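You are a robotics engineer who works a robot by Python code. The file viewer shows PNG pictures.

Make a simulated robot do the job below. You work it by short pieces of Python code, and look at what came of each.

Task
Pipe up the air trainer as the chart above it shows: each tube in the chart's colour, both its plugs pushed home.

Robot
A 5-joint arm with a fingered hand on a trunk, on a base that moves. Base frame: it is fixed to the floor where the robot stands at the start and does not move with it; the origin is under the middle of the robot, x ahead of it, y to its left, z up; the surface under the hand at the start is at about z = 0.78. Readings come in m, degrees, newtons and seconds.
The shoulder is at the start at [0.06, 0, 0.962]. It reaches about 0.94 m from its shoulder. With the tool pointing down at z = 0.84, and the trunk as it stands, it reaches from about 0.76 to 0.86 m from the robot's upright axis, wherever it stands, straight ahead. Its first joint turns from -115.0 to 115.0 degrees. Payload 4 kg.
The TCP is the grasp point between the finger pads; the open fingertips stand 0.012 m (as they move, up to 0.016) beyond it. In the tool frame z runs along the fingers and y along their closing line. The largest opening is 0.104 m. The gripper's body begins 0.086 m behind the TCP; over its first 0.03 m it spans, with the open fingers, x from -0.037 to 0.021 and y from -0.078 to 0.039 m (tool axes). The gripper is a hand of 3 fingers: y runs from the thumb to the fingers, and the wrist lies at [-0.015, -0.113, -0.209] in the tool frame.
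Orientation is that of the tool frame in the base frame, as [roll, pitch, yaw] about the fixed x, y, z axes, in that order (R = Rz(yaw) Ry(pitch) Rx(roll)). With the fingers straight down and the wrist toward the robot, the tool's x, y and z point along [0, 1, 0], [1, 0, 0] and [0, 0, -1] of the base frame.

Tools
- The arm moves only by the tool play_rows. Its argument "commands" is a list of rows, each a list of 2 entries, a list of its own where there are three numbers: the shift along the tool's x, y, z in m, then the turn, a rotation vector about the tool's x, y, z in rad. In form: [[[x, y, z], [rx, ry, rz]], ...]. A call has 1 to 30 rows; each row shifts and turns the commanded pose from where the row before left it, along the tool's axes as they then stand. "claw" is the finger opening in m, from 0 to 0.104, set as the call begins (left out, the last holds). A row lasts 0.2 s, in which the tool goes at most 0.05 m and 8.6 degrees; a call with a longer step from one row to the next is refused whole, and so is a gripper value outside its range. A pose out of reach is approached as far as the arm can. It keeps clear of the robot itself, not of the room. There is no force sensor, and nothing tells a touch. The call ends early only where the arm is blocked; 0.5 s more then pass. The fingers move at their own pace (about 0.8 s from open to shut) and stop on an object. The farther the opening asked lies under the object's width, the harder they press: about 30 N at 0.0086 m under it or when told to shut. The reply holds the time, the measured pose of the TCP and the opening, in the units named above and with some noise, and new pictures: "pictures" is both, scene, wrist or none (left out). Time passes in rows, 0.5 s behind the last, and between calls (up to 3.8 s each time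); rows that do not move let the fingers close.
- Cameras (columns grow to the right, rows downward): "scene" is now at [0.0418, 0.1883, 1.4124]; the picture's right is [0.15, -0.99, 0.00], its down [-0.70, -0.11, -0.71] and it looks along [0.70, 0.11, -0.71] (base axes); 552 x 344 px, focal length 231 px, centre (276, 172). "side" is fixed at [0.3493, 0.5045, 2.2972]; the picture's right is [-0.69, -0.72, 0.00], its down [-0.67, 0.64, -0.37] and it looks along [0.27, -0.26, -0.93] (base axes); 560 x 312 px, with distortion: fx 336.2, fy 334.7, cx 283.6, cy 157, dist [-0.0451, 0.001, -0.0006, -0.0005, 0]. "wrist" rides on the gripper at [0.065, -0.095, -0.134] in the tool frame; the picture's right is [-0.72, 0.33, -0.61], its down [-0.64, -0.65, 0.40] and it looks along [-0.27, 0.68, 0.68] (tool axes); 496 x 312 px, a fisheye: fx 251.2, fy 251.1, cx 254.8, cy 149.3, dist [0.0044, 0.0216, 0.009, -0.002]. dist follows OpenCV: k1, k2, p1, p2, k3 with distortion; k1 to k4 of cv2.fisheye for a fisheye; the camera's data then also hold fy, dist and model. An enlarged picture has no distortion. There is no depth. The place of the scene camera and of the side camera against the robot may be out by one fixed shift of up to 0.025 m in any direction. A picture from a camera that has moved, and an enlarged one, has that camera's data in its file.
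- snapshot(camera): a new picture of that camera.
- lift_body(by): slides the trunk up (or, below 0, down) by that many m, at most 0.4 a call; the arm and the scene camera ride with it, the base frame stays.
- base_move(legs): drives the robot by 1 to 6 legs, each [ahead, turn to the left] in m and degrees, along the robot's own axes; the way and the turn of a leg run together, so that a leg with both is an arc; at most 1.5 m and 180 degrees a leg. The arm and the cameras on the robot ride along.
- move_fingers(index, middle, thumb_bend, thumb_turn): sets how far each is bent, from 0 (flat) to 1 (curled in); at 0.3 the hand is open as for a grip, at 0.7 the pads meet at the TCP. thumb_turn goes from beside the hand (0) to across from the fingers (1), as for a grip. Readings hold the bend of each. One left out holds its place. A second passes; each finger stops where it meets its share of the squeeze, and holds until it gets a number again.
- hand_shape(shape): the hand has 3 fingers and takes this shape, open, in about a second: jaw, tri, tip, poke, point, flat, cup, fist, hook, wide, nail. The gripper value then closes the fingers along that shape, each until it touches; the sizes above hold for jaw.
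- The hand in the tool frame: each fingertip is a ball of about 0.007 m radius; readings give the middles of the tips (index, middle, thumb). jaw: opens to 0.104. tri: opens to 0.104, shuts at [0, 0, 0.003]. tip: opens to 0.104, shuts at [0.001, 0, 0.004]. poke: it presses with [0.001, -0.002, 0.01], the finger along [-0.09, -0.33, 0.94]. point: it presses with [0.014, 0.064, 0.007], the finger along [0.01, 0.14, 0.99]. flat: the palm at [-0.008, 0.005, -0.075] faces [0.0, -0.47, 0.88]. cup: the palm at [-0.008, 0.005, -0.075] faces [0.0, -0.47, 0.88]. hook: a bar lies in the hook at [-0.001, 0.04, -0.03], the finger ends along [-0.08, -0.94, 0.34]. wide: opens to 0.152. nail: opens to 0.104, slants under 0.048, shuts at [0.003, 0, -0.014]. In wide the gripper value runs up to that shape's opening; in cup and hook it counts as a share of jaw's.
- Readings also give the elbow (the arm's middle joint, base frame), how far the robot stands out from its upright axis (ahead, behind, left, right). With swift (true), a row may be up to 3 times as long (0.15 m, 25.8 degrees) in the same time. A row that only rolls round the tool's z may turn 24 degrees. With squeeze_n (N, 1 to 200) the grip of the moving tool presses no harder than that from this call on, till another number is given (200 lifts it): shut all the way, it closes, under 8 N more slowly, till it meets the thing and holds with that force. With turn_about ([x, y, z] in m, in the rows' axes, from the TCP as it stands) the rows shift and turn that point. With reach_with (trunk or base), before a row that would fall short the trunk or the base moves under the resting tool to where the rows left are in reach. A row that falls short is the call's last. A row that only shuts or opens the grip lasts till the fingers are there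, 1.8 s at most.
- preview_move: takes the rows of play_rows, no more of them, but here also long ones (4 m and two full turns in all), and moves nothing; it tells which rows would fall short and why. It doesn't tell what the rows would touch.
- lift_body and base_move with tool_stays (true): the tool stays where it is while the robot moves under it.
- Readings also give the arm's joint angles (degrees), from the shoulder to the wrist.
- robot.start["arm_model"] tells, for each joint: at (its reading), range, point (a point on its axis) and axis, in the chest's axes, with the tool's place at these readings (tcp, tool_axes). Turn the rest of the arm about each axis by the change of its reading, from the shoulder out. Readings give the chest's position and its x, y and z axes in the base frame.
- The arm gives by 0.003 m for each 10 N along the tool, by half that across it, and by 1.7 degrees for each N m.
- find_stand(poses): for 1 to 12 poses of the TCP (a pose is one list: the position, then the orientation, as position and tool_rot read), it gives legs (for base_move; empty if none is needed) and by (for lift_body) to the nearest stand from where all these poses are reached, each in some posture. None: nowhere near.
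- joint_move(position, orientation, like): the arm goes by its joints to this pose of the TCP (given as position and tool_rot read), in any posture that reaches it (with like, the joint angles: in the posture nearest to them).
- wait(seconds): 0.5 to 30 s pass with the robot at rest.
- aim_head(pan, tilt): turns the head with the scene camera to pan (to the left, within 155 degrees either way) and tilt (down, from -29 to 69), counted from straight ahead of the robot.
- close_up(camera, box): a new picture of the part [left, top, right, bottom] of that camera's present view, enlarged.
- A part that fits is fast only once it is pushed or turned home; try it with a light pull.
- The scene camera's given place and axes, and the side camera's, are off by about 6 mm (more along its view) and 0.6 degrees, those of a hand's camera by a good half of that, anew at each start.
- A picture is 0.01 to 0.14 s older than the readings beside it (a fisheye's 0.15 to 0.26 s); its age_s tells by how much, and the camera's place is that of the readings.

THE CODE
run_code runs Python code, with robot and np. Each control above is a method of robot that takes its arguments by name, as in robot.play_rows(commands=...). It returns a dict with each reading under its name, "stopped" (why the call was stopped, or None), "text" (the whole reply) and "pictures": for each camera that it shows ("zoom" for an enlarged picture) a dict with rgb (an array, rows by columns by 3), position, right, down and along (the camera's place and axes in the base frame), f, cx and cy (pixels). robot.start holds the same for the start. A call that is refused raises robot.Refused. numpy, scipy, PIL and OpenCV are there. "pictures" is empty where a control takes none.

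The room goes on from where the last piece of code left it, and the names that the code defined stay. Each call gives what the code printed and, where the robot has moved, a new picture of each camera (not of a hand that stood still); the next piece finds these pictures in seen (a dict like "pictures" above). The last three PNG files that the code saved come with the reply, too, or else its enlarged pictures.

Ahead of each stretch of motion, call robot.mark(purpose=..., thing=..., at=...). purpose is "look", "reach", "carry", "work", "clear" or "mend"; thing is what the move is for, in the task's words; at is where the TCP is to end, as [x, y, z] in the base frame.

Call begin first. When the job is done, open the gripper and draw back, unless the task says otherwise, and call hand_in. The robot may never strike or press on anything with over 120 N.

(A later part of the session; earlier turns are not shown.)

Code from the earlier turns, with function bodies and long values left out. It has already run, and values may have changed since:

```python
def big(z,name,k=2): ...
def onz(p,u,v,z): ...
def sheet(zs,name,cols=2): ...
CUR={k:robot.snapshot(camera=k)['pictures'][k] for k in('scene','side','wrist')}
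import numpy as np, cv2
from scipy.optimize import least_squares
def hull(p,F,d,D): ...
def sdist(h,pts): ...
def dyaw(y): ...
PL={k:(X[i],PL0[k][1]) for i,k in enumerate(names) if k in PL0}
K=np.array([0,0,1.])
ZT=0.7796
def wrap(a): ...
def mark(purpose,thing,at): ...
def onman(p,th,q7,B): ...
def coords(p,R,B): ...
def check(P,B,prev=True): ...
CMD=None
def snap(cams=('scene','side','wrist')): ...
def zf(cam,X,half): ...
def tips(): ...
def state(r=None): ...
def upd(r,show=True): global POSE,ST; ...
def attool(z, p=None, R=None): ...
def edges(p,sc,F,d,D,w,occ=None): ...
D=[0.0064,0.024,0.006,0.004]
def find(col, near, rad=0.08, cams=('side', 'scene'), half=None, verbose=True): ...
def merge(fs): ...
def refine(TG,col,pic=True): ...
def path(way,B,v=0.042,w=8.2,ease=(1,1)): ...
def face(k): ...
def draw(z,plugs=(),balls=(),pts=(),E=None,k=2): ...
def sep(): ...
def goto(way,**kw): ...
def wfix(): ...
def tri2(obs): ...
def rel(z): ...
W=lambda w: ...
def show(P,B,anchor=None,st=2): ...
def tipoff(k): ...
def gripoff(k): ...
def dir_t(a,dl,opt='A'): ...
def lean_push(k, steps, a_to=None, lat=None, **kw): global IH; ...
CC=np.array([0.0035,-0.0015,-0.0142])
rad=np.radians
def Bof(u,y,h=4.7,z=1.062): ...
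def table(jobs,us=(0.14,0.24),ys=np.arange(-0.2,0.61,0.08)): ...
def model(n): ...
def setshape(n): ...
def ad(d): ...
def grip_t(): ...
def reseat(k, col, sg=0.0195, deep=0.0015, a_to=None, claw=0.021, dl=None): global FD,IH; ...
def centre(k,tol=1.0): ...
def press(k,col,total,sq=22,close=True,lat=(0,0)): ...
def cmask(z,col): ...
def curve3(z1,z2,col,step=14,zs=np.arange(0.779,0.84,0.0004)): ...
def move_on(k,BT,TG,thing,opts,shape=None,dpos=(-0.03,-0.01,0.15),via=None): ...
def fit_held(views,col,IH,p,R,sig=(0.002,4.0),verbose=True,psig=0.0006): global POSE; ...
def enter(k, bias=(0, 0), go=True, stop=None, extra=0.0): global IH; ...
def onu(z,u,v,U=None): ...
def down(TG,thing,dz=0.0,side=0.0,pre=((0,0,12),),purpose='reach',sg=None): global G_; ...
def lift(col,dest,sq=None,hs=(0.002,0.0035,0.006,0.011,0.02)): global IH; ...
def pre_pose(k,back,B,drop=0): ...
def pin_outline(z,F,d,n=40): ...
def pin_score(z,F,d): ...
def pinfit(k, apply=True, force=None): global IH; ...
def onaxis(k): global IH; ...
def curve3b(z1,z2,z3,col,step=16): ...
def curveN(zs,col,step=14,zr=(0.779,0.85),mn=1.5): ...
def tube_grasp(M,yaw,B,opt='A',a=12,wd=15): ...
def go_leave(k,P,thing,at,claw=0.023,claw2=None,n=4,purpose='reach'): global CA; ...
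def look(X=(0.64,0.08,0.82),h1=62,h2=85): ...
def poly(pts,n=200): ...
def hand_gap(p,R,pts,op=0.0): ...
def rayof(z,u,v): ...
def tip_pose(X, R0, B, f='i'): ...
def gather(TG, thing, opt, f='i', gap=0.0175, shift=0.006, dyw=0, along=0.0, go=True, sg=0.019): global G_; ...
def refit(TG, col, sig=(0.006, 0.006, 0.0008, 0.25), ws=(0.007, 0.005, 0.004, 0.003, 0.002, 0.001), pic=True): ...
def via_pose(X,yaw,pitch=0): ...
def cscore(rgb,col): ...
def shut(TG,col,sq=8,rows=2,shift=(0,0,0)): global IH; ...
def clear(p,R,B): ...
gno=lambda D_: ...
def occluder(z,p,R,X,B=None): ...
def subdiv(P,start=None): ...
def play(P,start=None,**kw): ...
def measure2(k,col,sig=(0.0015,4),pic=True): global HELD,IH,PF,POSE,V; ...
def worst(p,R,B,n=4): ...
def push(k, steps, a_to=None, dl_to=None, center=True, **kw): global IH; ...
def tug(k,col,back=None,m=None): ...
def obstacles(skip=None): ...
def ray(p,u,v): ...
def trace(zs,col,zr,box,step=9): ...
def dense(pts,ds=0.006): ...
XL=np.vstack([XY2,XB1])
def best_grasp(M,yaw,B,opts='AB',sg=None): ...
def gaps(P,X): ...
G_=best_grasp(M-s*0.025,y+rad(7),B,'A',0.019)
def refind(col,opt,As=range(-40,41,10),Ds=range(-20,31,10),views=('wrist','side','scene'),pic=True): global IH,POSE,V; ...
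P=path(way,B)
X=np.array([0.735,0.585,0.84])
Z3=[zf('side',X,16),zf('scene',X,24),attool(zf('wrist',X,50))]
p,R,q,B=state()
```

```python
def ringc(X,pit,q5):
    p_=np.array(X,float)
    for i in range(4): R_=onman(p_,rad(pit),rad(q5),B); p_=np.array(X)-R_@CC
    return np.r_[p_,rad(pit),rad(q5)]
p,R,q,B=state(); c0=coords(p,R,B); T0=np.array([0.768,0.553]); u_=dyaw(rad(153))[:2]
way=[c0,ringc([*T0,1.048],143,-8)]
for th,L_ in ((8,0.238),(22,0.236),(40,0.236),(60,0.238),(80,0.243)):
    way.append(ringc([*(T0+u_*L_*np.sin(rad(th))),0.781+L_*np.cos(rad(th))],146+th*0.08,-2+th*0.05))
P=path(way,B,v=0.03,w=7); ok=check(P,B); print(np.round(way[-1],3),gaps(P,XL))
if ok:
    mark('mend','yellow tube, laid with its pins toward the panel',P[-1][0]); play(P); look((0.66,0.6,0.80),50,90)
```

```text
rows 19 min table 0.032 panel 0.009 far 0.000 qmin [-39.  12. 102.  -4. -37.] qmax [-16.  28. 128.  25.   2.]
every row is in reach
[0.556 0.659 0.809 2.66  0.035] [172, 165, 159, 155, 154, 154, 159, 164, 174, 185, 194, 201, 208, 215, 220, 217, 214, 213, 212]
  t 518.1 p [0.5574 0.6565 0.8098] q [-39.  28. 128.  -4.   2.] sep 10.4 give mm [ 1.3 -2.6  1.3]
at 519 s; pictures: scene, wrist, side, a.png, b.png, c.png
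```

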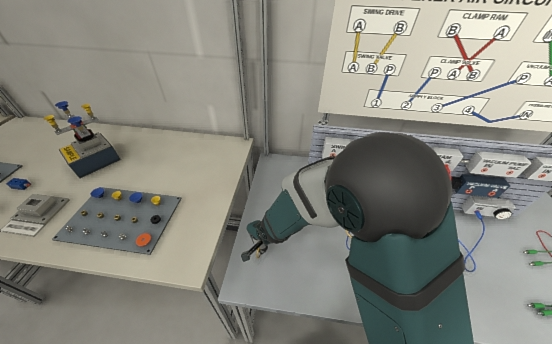

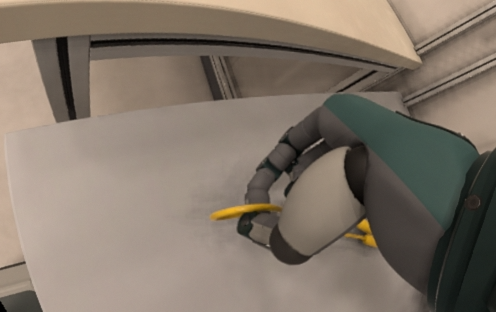

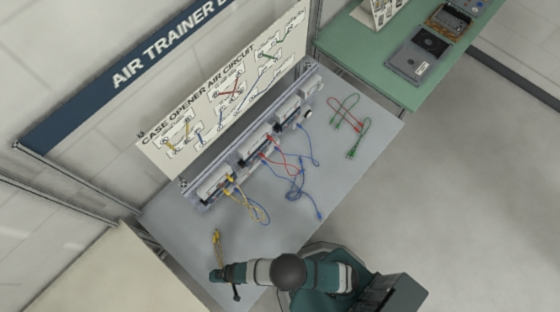

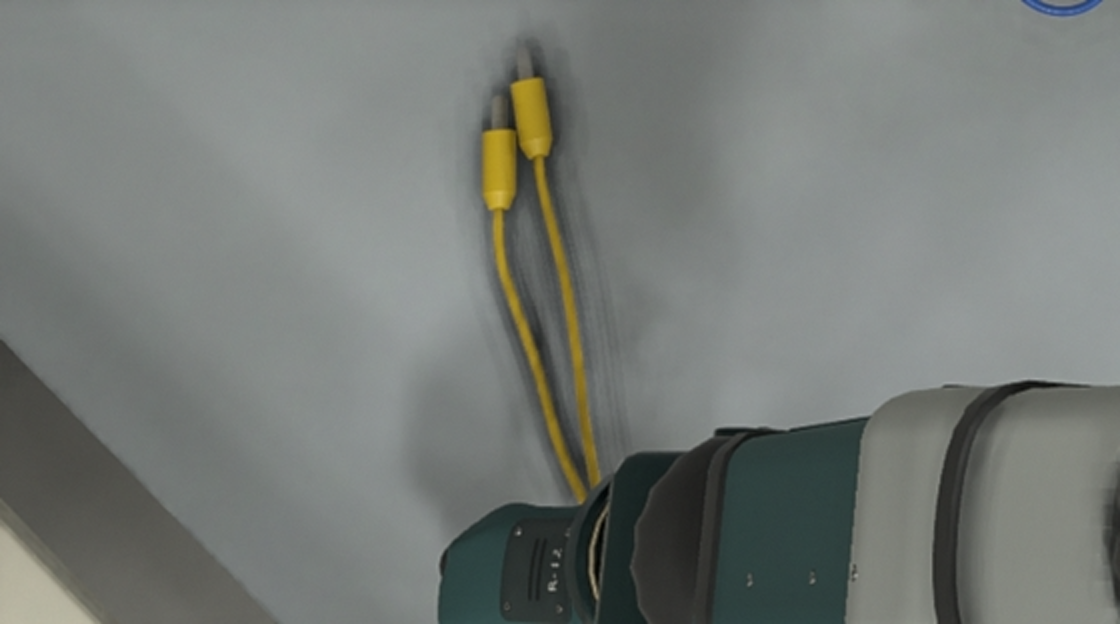

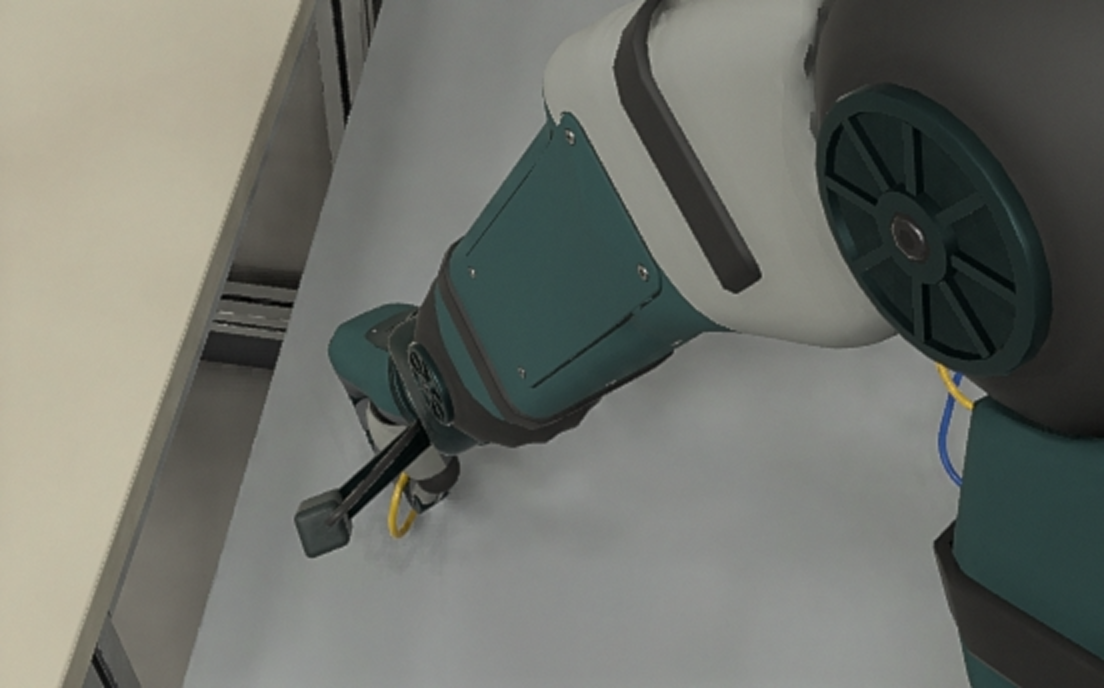

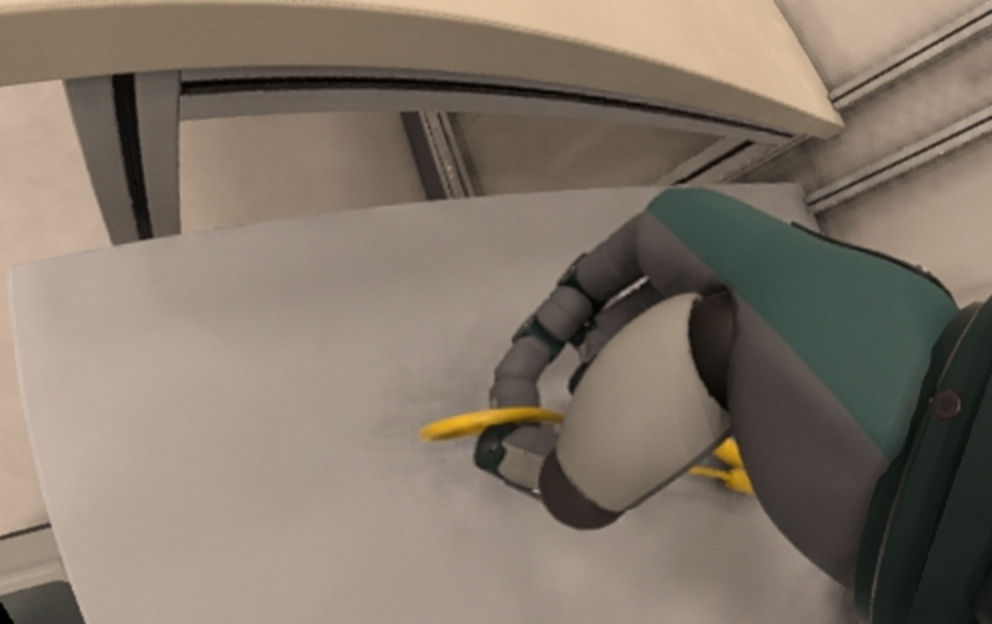

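```python
def plug_fit(z,col,M,y,ws=(0.004,0.003,0.002,0.0012),zt=None):
    sc=cscore(z['rgb'],col); dist=(M-z['position'])@z['along']; zt=zt or ZT+.006; x=np.r_[(M+dyaw(y)*0.015)[:2],y]
    for w in ws:
        E=edges(z,sc,np.r_[x[:2],zt],dyaw(x[2]),D,max(2,w*z['f']/dist))
        s=least_squares(lambda x:sdist(hull(z,np.r_[x[:2],zt],dyaw(x[2]),D),E)+0.3,x,loss='cauchy',f_scale=0.7,x_scale=[.001,.001,.05]); x=s.x
    return np.r_[x[:2],zt]-dyaw(x[2])*.015,wrap(x[2])
zs=zf('side',np.array([0.66,0.6,0.80]),50)
for a,b in (((264,39),(270,78)),((249,65),(250,104))):
    F,T=onz(zs,*a,0.788),onz(zs,*b,0.788); print(((F+T)/2).round(3),np.degrees(np.arctan2(*(F-T)[[1,0]])))
p,R,q,B=state(); c0=coords(p,R,B); print(p+R@CC)
way=[c0,ringc([0.535,0.625,0.812],151,-15),ringc([0.528,0.59,0.806],148,-35)]
P=path(way,B,v=0.03); ok=check(P,B); print(gaps(P,XL))
if ok: play(P); look((0.64,0.58,0.80),50,90)
```

```text
[0.726 0.561 0.788] -31.0026826011236
[0.72  0.585 0.788] -38.04898668984783
[0.5563 0.6592 0.8245]
rows 6 min table 0.015 panel 0.237 far 0.000 qmin [-39.  25. 130. -20. -35.] qmax [-37.  27. 143.  -5.  -2.]
every row is in reach
[207, 200, 193, 186, 183, 179]
  t 523.2 p [0.5337 0.5868 0.7921] q [-37.  26. 143. -20. -35.] sep 10.4 give mm [-0.9  0.1 -0.9]
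at 524 s; pictures: scene, wrist, side, a.png, b.png, c.png
```

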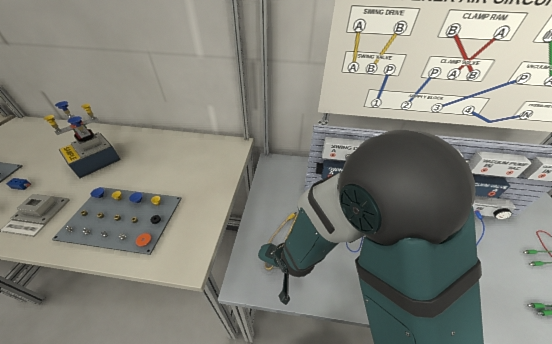

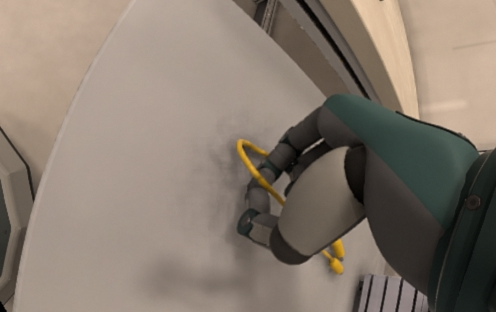

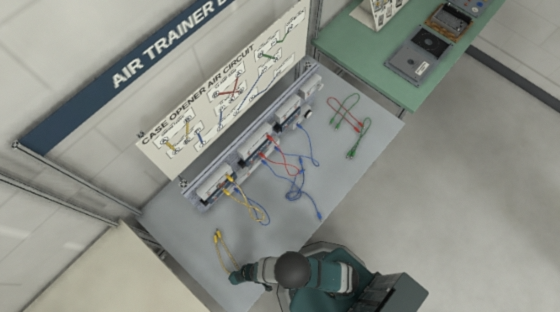

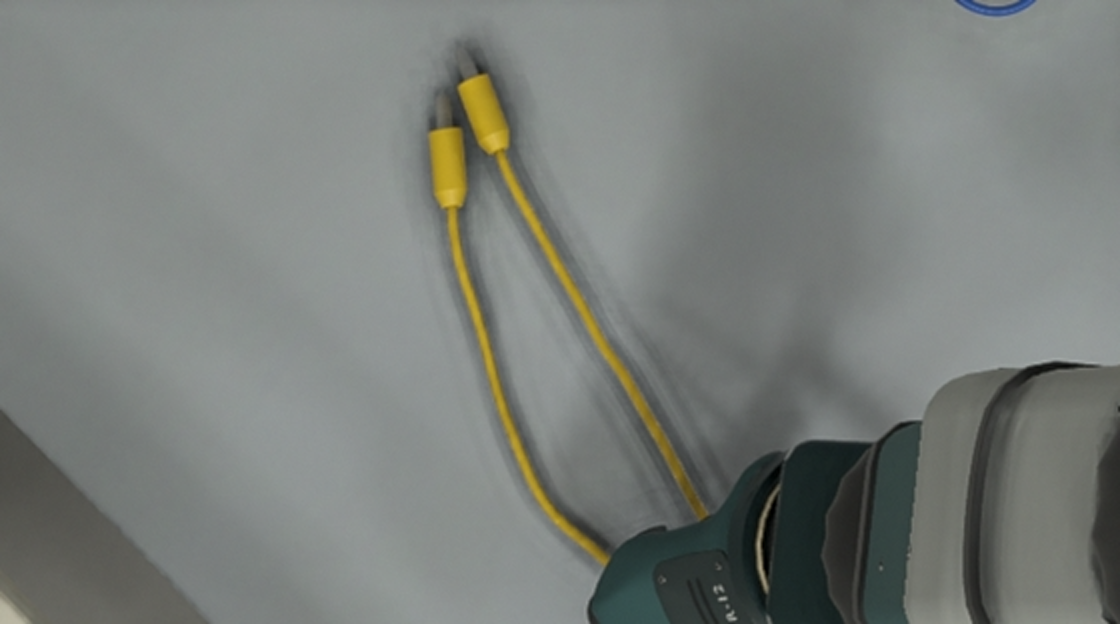

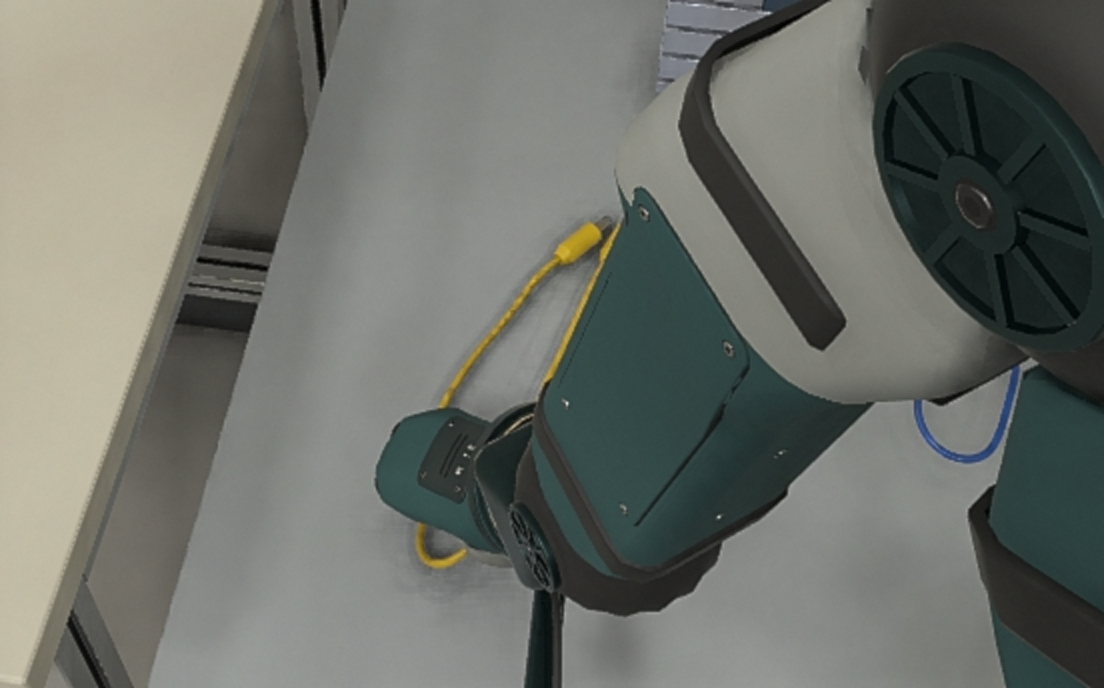

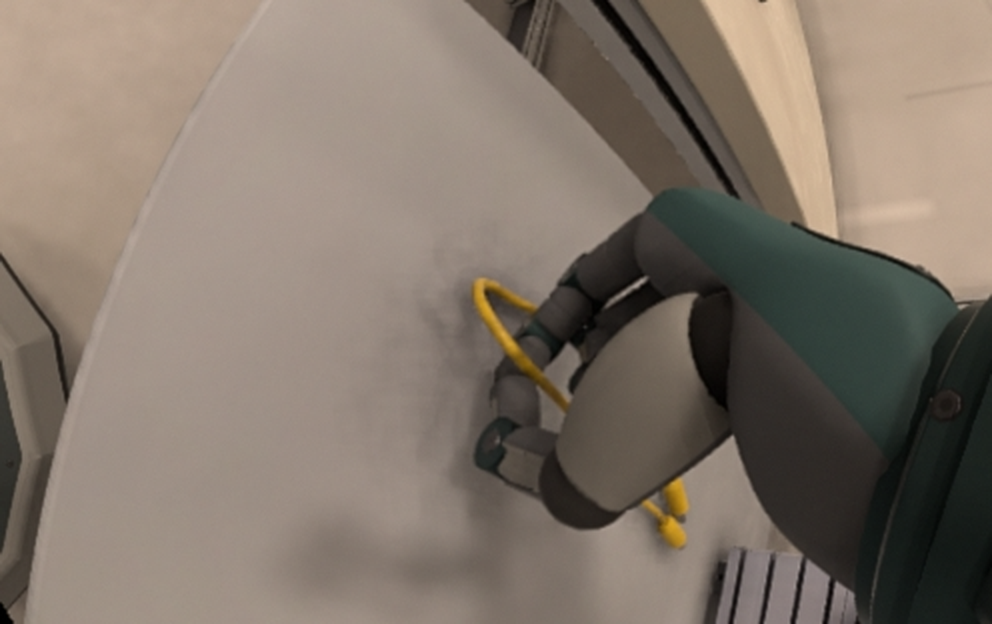

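```python
p,R,q,B=state(); c0=coords(p,R,B)
way=[c0,ringc([0.595,0.562,0.799],140,-44),ringc([0.66,0.522,0.796],134,-50)]
P=path(way,B,v=0.024); ok=check(P,B); print(gaps(P,XL))
if ok:
    mark('reach','yellow tube, first plug',[0.72,0.52,0.777]); play(P); look((0.66,0.56,0.80),40,70)
```

```text
rows 8 min table 0.009 panel 0.115 far 0.000 qmin [-36.  26. 136. -37. -50.] qmax [-21.  35. 142. -22. -36.]
every row is in reach
[173, 158, 142, 126, 109, 92, 80, 75]
  t 530.3 p [0.6713 0.5187 0.7858] q [-20.  35. 136. -37. -50.] sep 10.4 give mm [1.6 0.5 0.4]
at 531 s; pictures: scene, wrist, side, a.png, b.png, c.png
```

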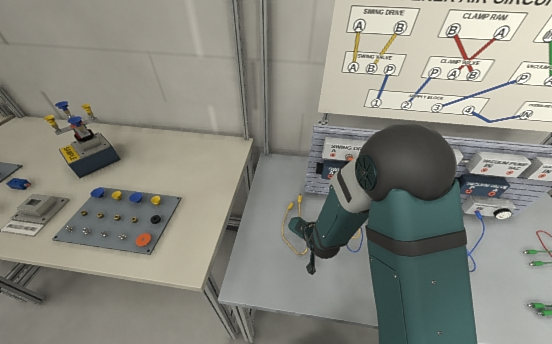

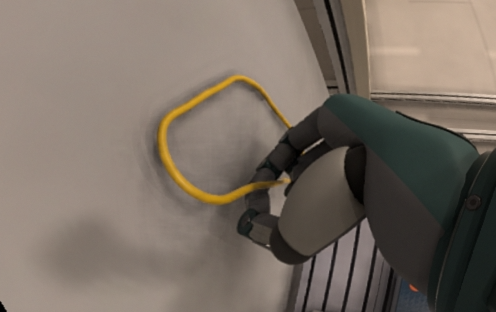

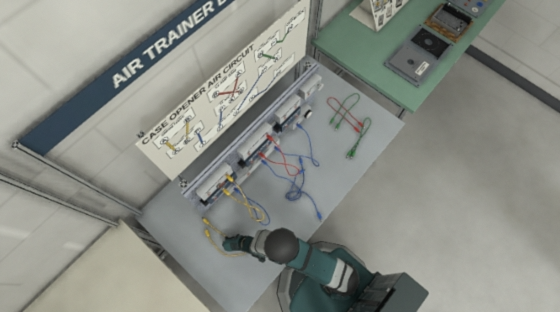

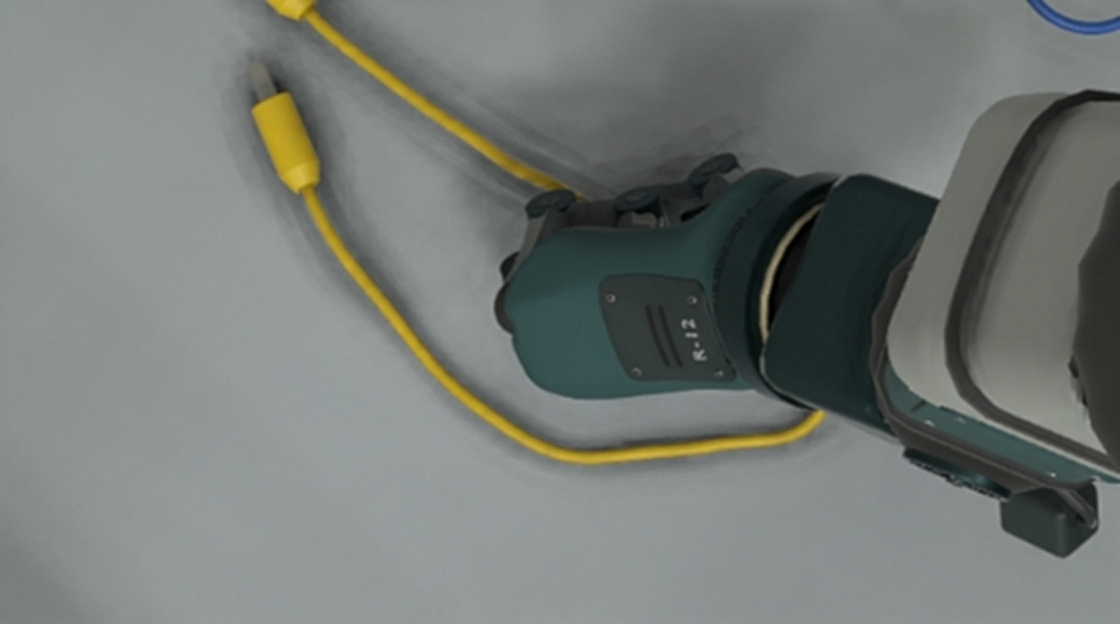

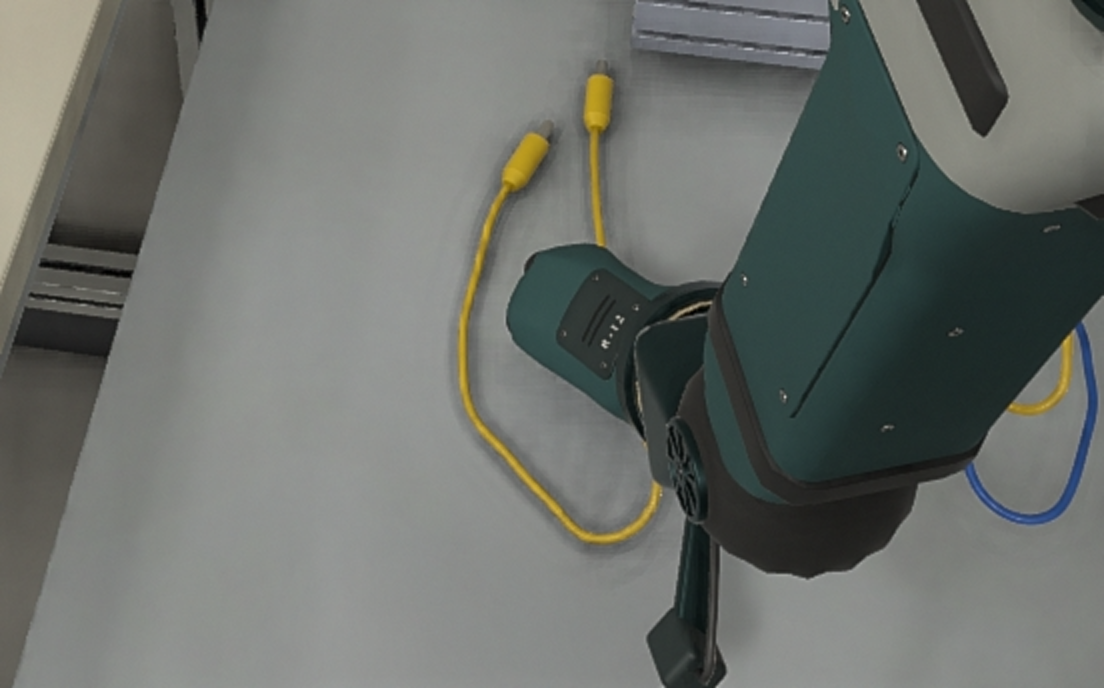

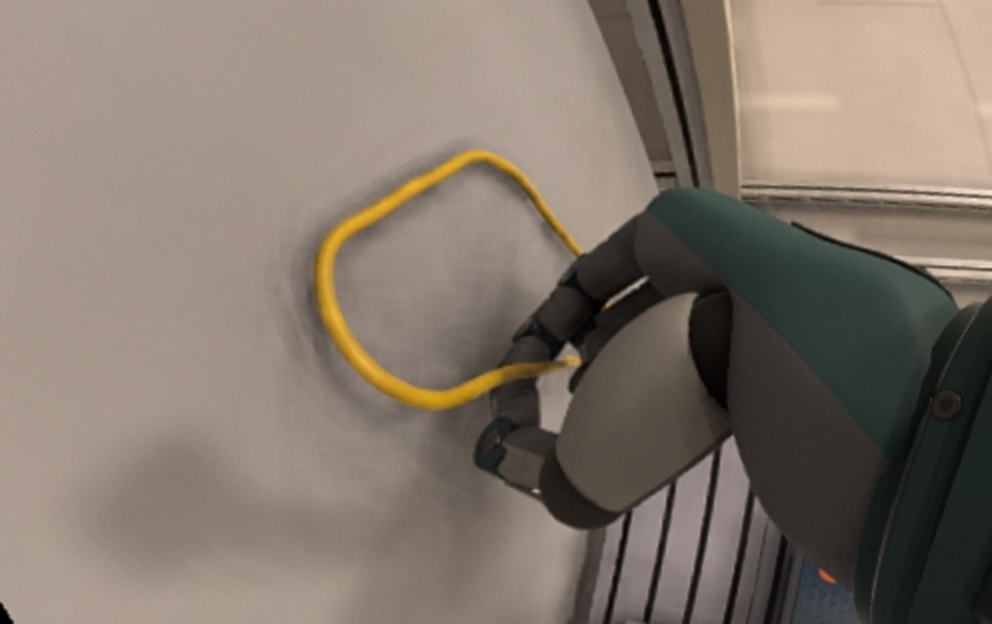

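```python
p,R,q,B=state(); c0=coords(p,R,B)
way=[c0,ringc([0.595,0.505,0.80],146,-55),ringc([0.577,0.525,0.803],148,-52),ringc([0.58,0.59,0.806],142,-42)]
P=path(way,B,v=0.026); ok=check(P,B); print(gaps(P,XL))
if ok:
    mark('mend','yellow tube, laid with its pins toward the panel',P[-1][0]); play(P); look((0.66,0.58,0.80),44,70)
```

```text
rows 9 min table 0.006 panel 0.122 far 0.000 qmin [-33.  26. 137. -35. -55.] qmax [-20.  34. 142. -20. -42.]
every row is in reach
[75, 78, 77, 83, 102, 121, 140, 152, 157]
  t 535.7 p [0.5864 0.5869 0.7938] q [-33.  29. 139. -26. -42.] sep 10.4 give mm [-1.9 -0.1 -0. ]
at 537 s; pictures: scene, wrist, side, a.png, b.png, c.png
```

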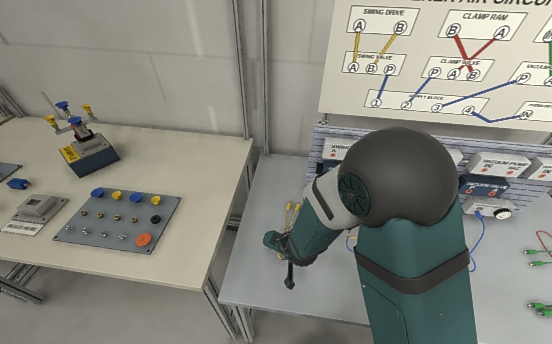

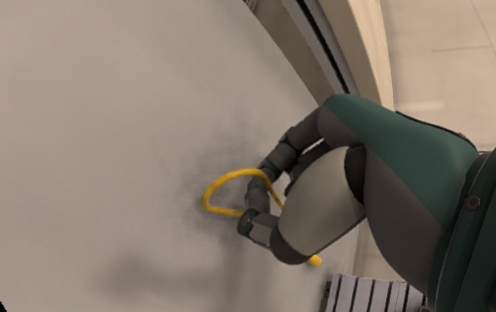

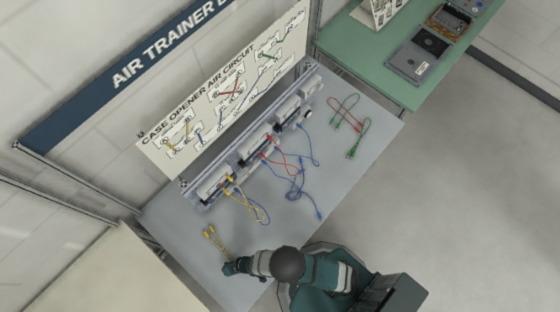

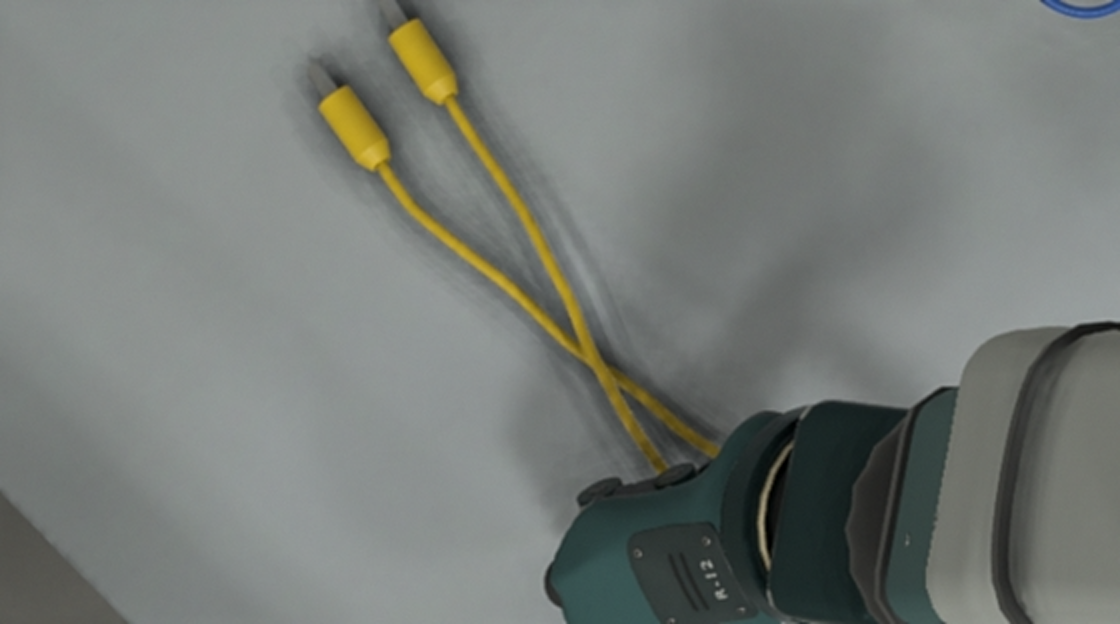

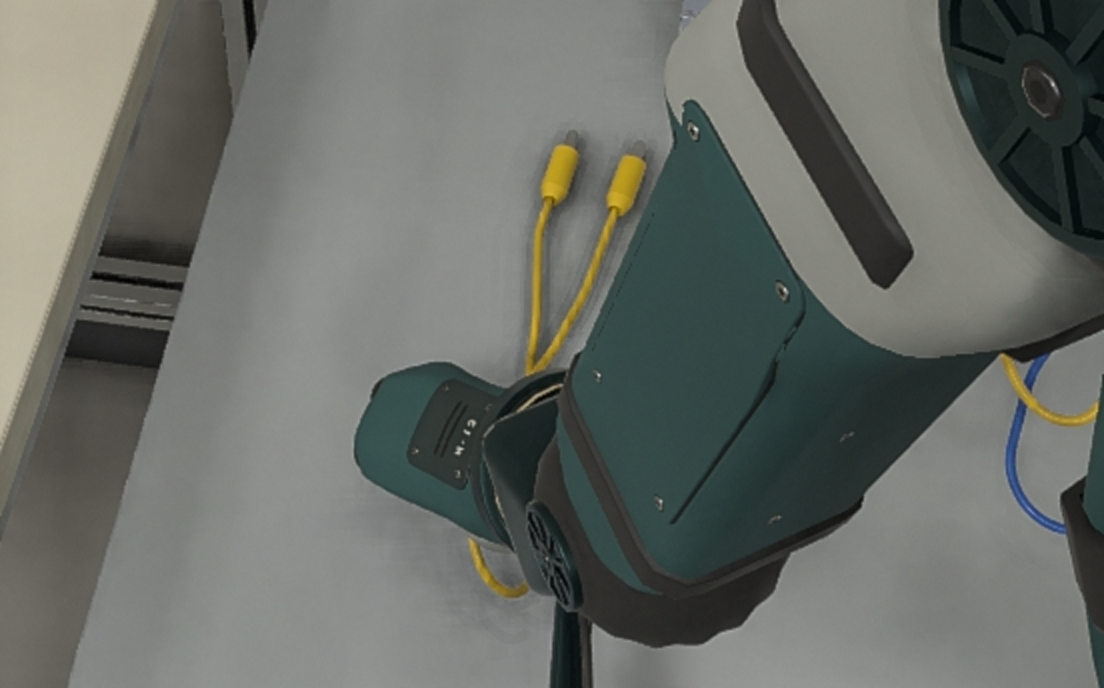

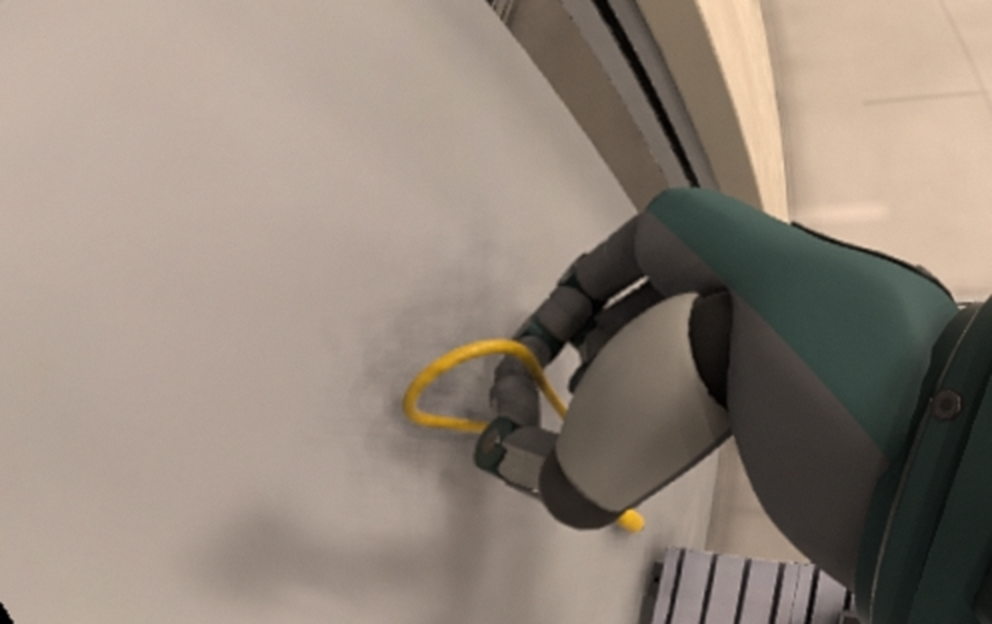

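```python
fs=find('Y',np.array([0.755,0.553,0.788]),0.018); PL['Y1a']=merge(fs); fs=find('Y',np.array([0.755,0.592,0.788]),0.018); PL['Y1b']=merge(fs)
p,R,q,B=state(); c0=coords(p,R,B)
mark('clear','yellow tube',p+[0,0.012,0.01])
P=path([c0,c0+[0.002,0.008,0.004,0,0]],B,v=0.004); play(P[:3],claw=0.06); z1=wfix(); big(z1,'a.png') if False else None
snap(); big(CUR['wrist'],'a.png')
```

```text
found Y side [0.7607 0.5635 0.788 ] yaw -7.4 good edges 95
  found Y scene [0.7609 0.5631 0.788 ] yaw -7.4 good edges 97
  found Y side [0.7595 0.5957 0.788 ] yaw -4.8 good edges 96
  found Y scene [0.7594 0.5955 0.788 ] yaw -4.7 good edges 107
  t 542.4 p [0.5885 0.5936 0.797 ] q [-34.  29. 138. -25. -42.] sep 73.3 give mm [ 0.4 -0.2 -0.2]
at 543 s; pictures: scene, wrist, side, a.png
```

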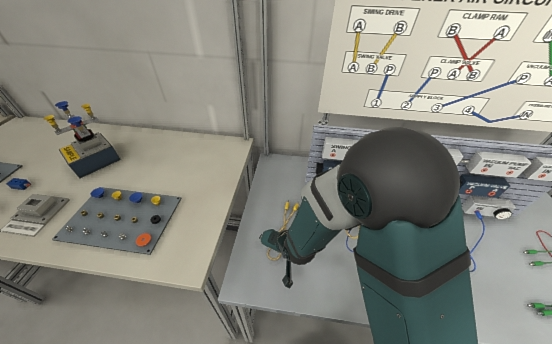

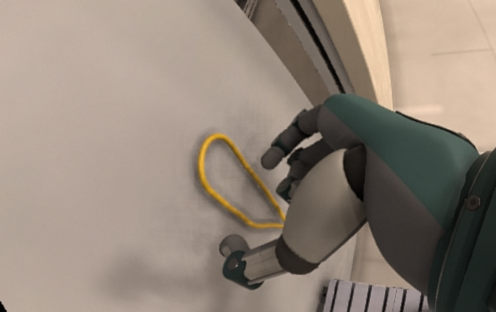

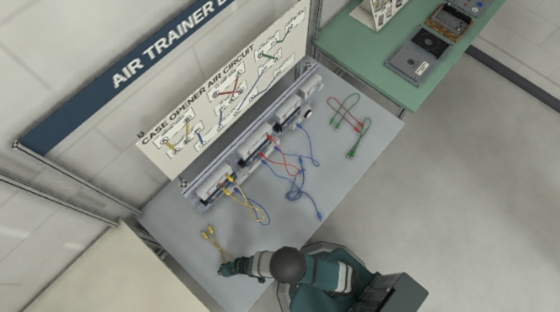

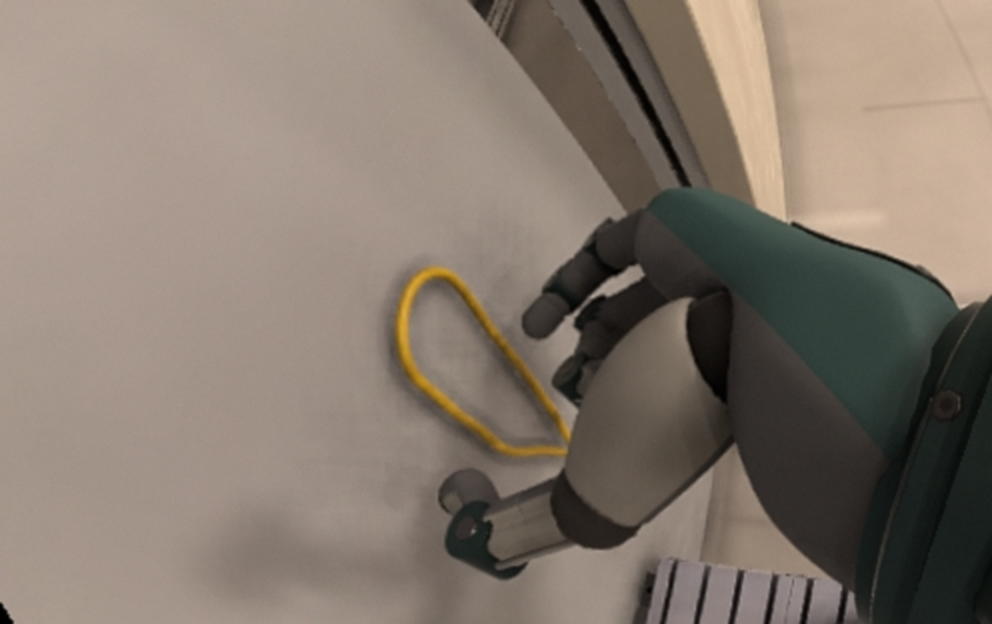

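```python
fs=find('Y',PL['Y1a'][0],0.018); PL['Y1a']=merge(fs); fs=find('Y',PL['Y1b'][0],0.018); PL['Y1b']=merge(fs)
def gather_hover(TG,opt,f,gap=0.0165,dyw=0,along=0.0,sg=0.019,h=0.025):
    global G_
    B=state()[3]; M,y=TG; d=dyaw(y); s=np.cross(K,d)*(1 if (opt=='A')==(f=='i') else -1)
    G_=best_grasp(M-s*0.025+d*along,y+rad(dyw),B,opt,sg); X0=M+d*(0.015-sg+along)+s*gap+K*0.002; g0=tip_pose(X0,G_[4],B,f); print('  grasp',G_[2].round(1)); return coords(*g0,B)+[0,0,h,0,0]
TG=PL['Y1a']; p,R,q,B=state(); c0=coords(p,R,B); ch=gather_hover(TG,'A','i',dyw=-16,along=0.009)
P=path([c0,c0+[0.02,-0.005,0.025,0,0],ch+[-0.03,0.003,0.012,0,0],ch],B); ok=check(P,B); print(gaps(P,XL))
if ok:
    mark('reach','yellow tube, first plug',ch[:3]-[0,0,0.025]); play(P); TG=refine(TG,'Y')
```

```text
found Y side [0.7627 0.5694 0.788 ] yaw -14.8 good edges 94
  found Y scene [0.7626 0.5693 0.788 ] yaw -13.9 good edges 102
  found Y side [0.7598 0.6027 0.788 ] yaw -1.6 good edges 75
  found Y scene [0.7607 0.6026 0.788 ] yaw -1.2 good edges 87
  grasp [34.3 -0.1 -0.5]
rows 7 min table 0.034 panel 0.049 far 0.000 qmin [-33.  26. 121. -29. -47.] qmax [-20.  37. 138. -19. -42.]
every row is in reach
[160, 150, 130, 113, 100, 94, 89]
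  t 544.8 p [0.7573 0.5514 0.8108] q [-20.  38. 121. -27. -47.] sep 73.8 give mm [ 1.2 -0.7 -0.1]
  refine mm [-0.4  0.9 -1.1] deg -0.2 edges 107 res 0.80
at 545 s; pictures: scene, wrist, side, a.png
```

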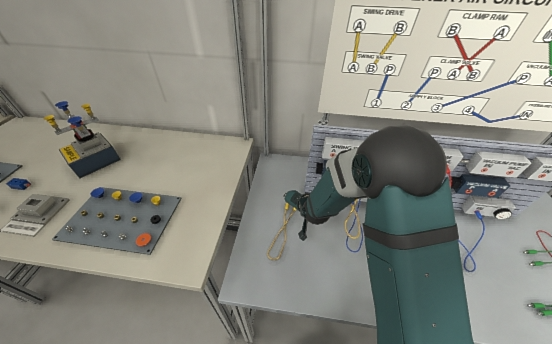

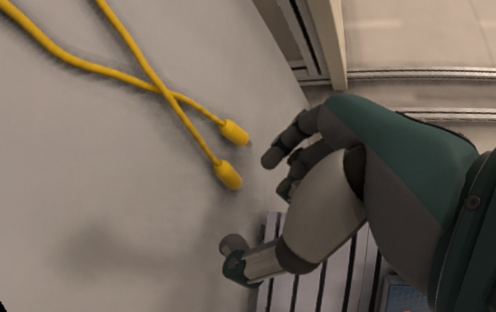

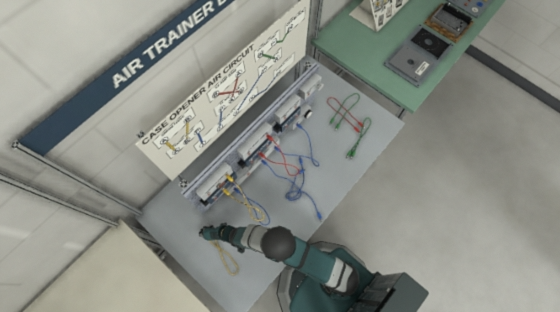

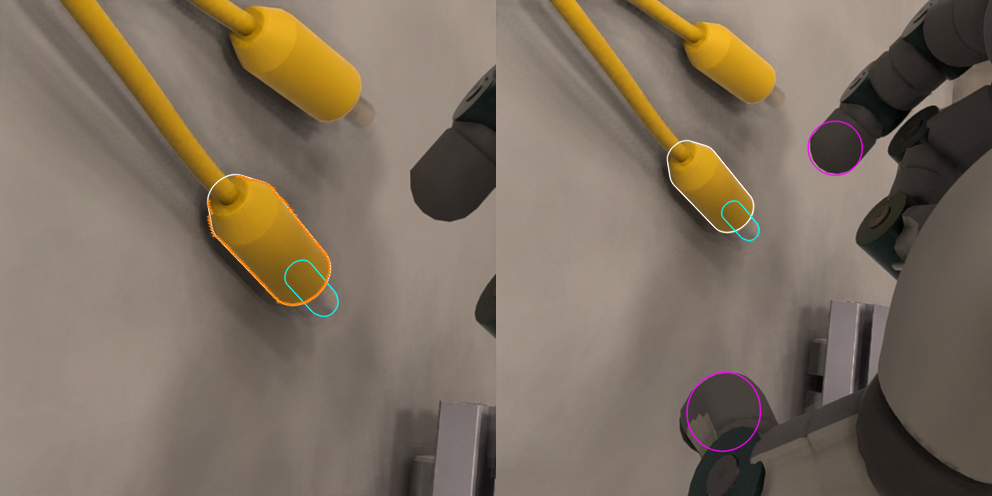

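```python
TG1=gather((TG[0]*[1,1,0]+[0,0,0.788],TG[1]),'yellow tube, first plug','A',f='i',gap=0.017,shift=0.009,dyw=-14,along=0.007)
r=upd(robot.wait(seconds=0.5),show=False)
TG=refit(TG1,'Y'); print(TG[0]); fs=find('Y',PL['Y1b'][0],0.02)
```

```text
grasp A [34.9 -0.2 -1.6] other tip z 0.7915 X0 [0.7694 0.586  0.79  ]
rows 6 min table 0.003 panel 0.042 far 0.000 qmin [-20.  38. 120. -31. -48.] qmax [-19.  42. 121. -28. -47.]
every row is in reach
  t 546.2 p [0.7528 0.5545 0.7856] q [-20.  41. 120. -30. -48.] sep 73.8 give mm [-1.4  1.  -0.4]
  t 547.0 p [0.7556 0.544  0.7806] q [-19.  42. 120. -31. -48.] sep 43.3 give mm [-0.6  1.5  1.9]
  refit mm [ 2.1 -6.3 -0.6] yaw -30.2 edges 87 res 0.64 tips in plug frame [[-3.1, 14.5, 3.0], [-3.7, -23.1, 4.7]]
[0.7509 0.55   0.7874]
at 548 s; pictures: scene, wrist, side, a.png
```

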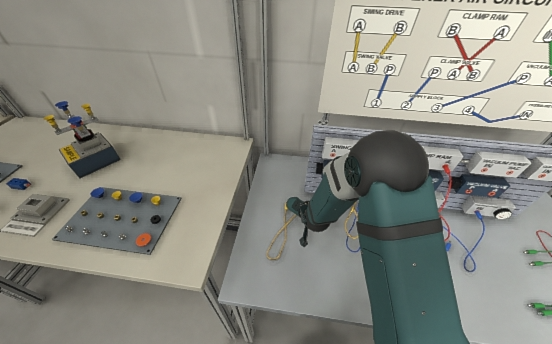

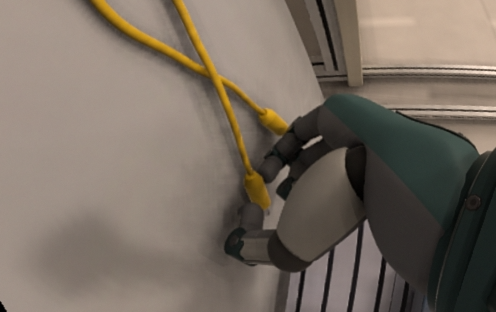

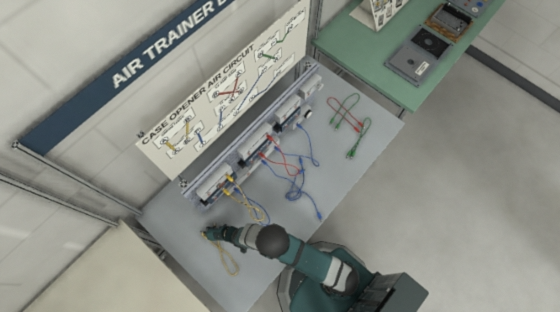

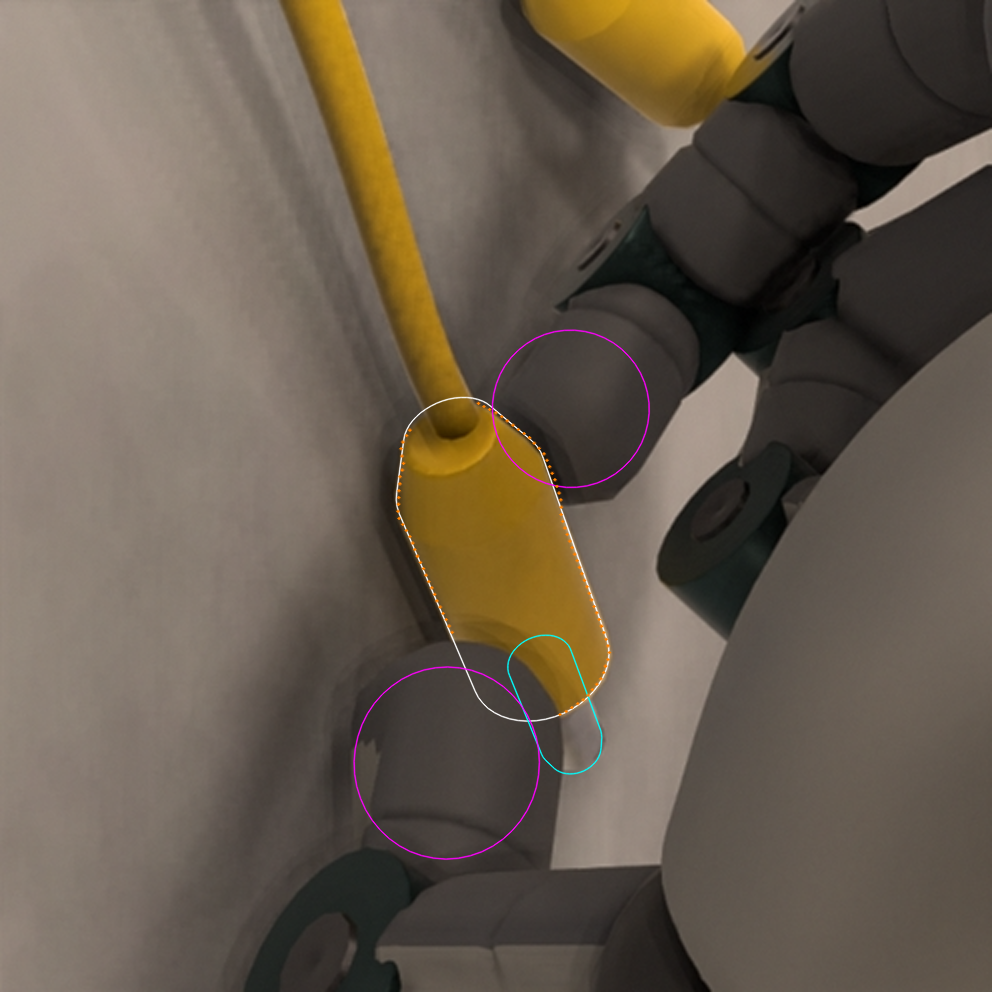

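```python
M,y=TG; d=dyaw(y); st=CMD; v=(-d*1.0-np.cross(K,d)*0.5-K*2.8)*1e-3
play([(st[0]+v,st[1])],start=st)
T=tips(); Fr=np.stack([d,np.cross(K,d),K],1); print(((T[[0,2]]-M)@Fr*1000).round(1).tolist())
shut(TG,'Y',sq=12)
if sep()>19: lift('Y','SVA',sq=16,hs=(0.002,0.004,0.007,0.012,0.02))
```

```text
t 548.4 p [0.7553 0.5438 0.7774] q [-19.  42. 120. -32. -48.] sep 37.8 give mm [0.1 1.2 1.5]
[[-3.1, 15.5, 0.8], [-3.8, -22.3, 1.4]]
  t 549.4 p [0.7553 0.5439 0.7777] q [-19.  42. 120. -32. -48.] sep 25.0 give mm [0.1 1.3 1.8]
  sep 25.0 [[0.004, 0.0115, -0.0142], [0.002, -0.0134, -0.0146]]
  fit: moved mm [ 0.5 -0.1  0.8] turned 0.9 pose [ 0.7 -1.1  0.2] edges [('wrist', 68, 6, 0.58), ('side', 28, 4, 0.35), ('scene', 0, 0, 0)] tip sd [0.4 0.3 1.2]
  a 34.6 delta -0.2 sg 18.7 off [ 0.9 -0.1  1.2]
  t 550.8 p [0.7548 0.5439 0.7977] q [-19.  39. 121. -29. -48.] sep 23.2 give mm [-0.3  1.3  1.8]
  fit: moved mm [ 1.2 -0.9  1.4] turned 3.3 pose [ 0.9 -0.3  0.2] edges [('wrist', 67, 5, 0.65), ('side', 28, 7, 0.79), ('scene', 0, 0, 0)] tip sd [0.4 0.3 1.2]
  a 31.4 delta -0.5 sg 18.0 off [ 2.  -0.1  3.2]
at 551 s; pictures: scene, wrist, side, a.png, b.png
```

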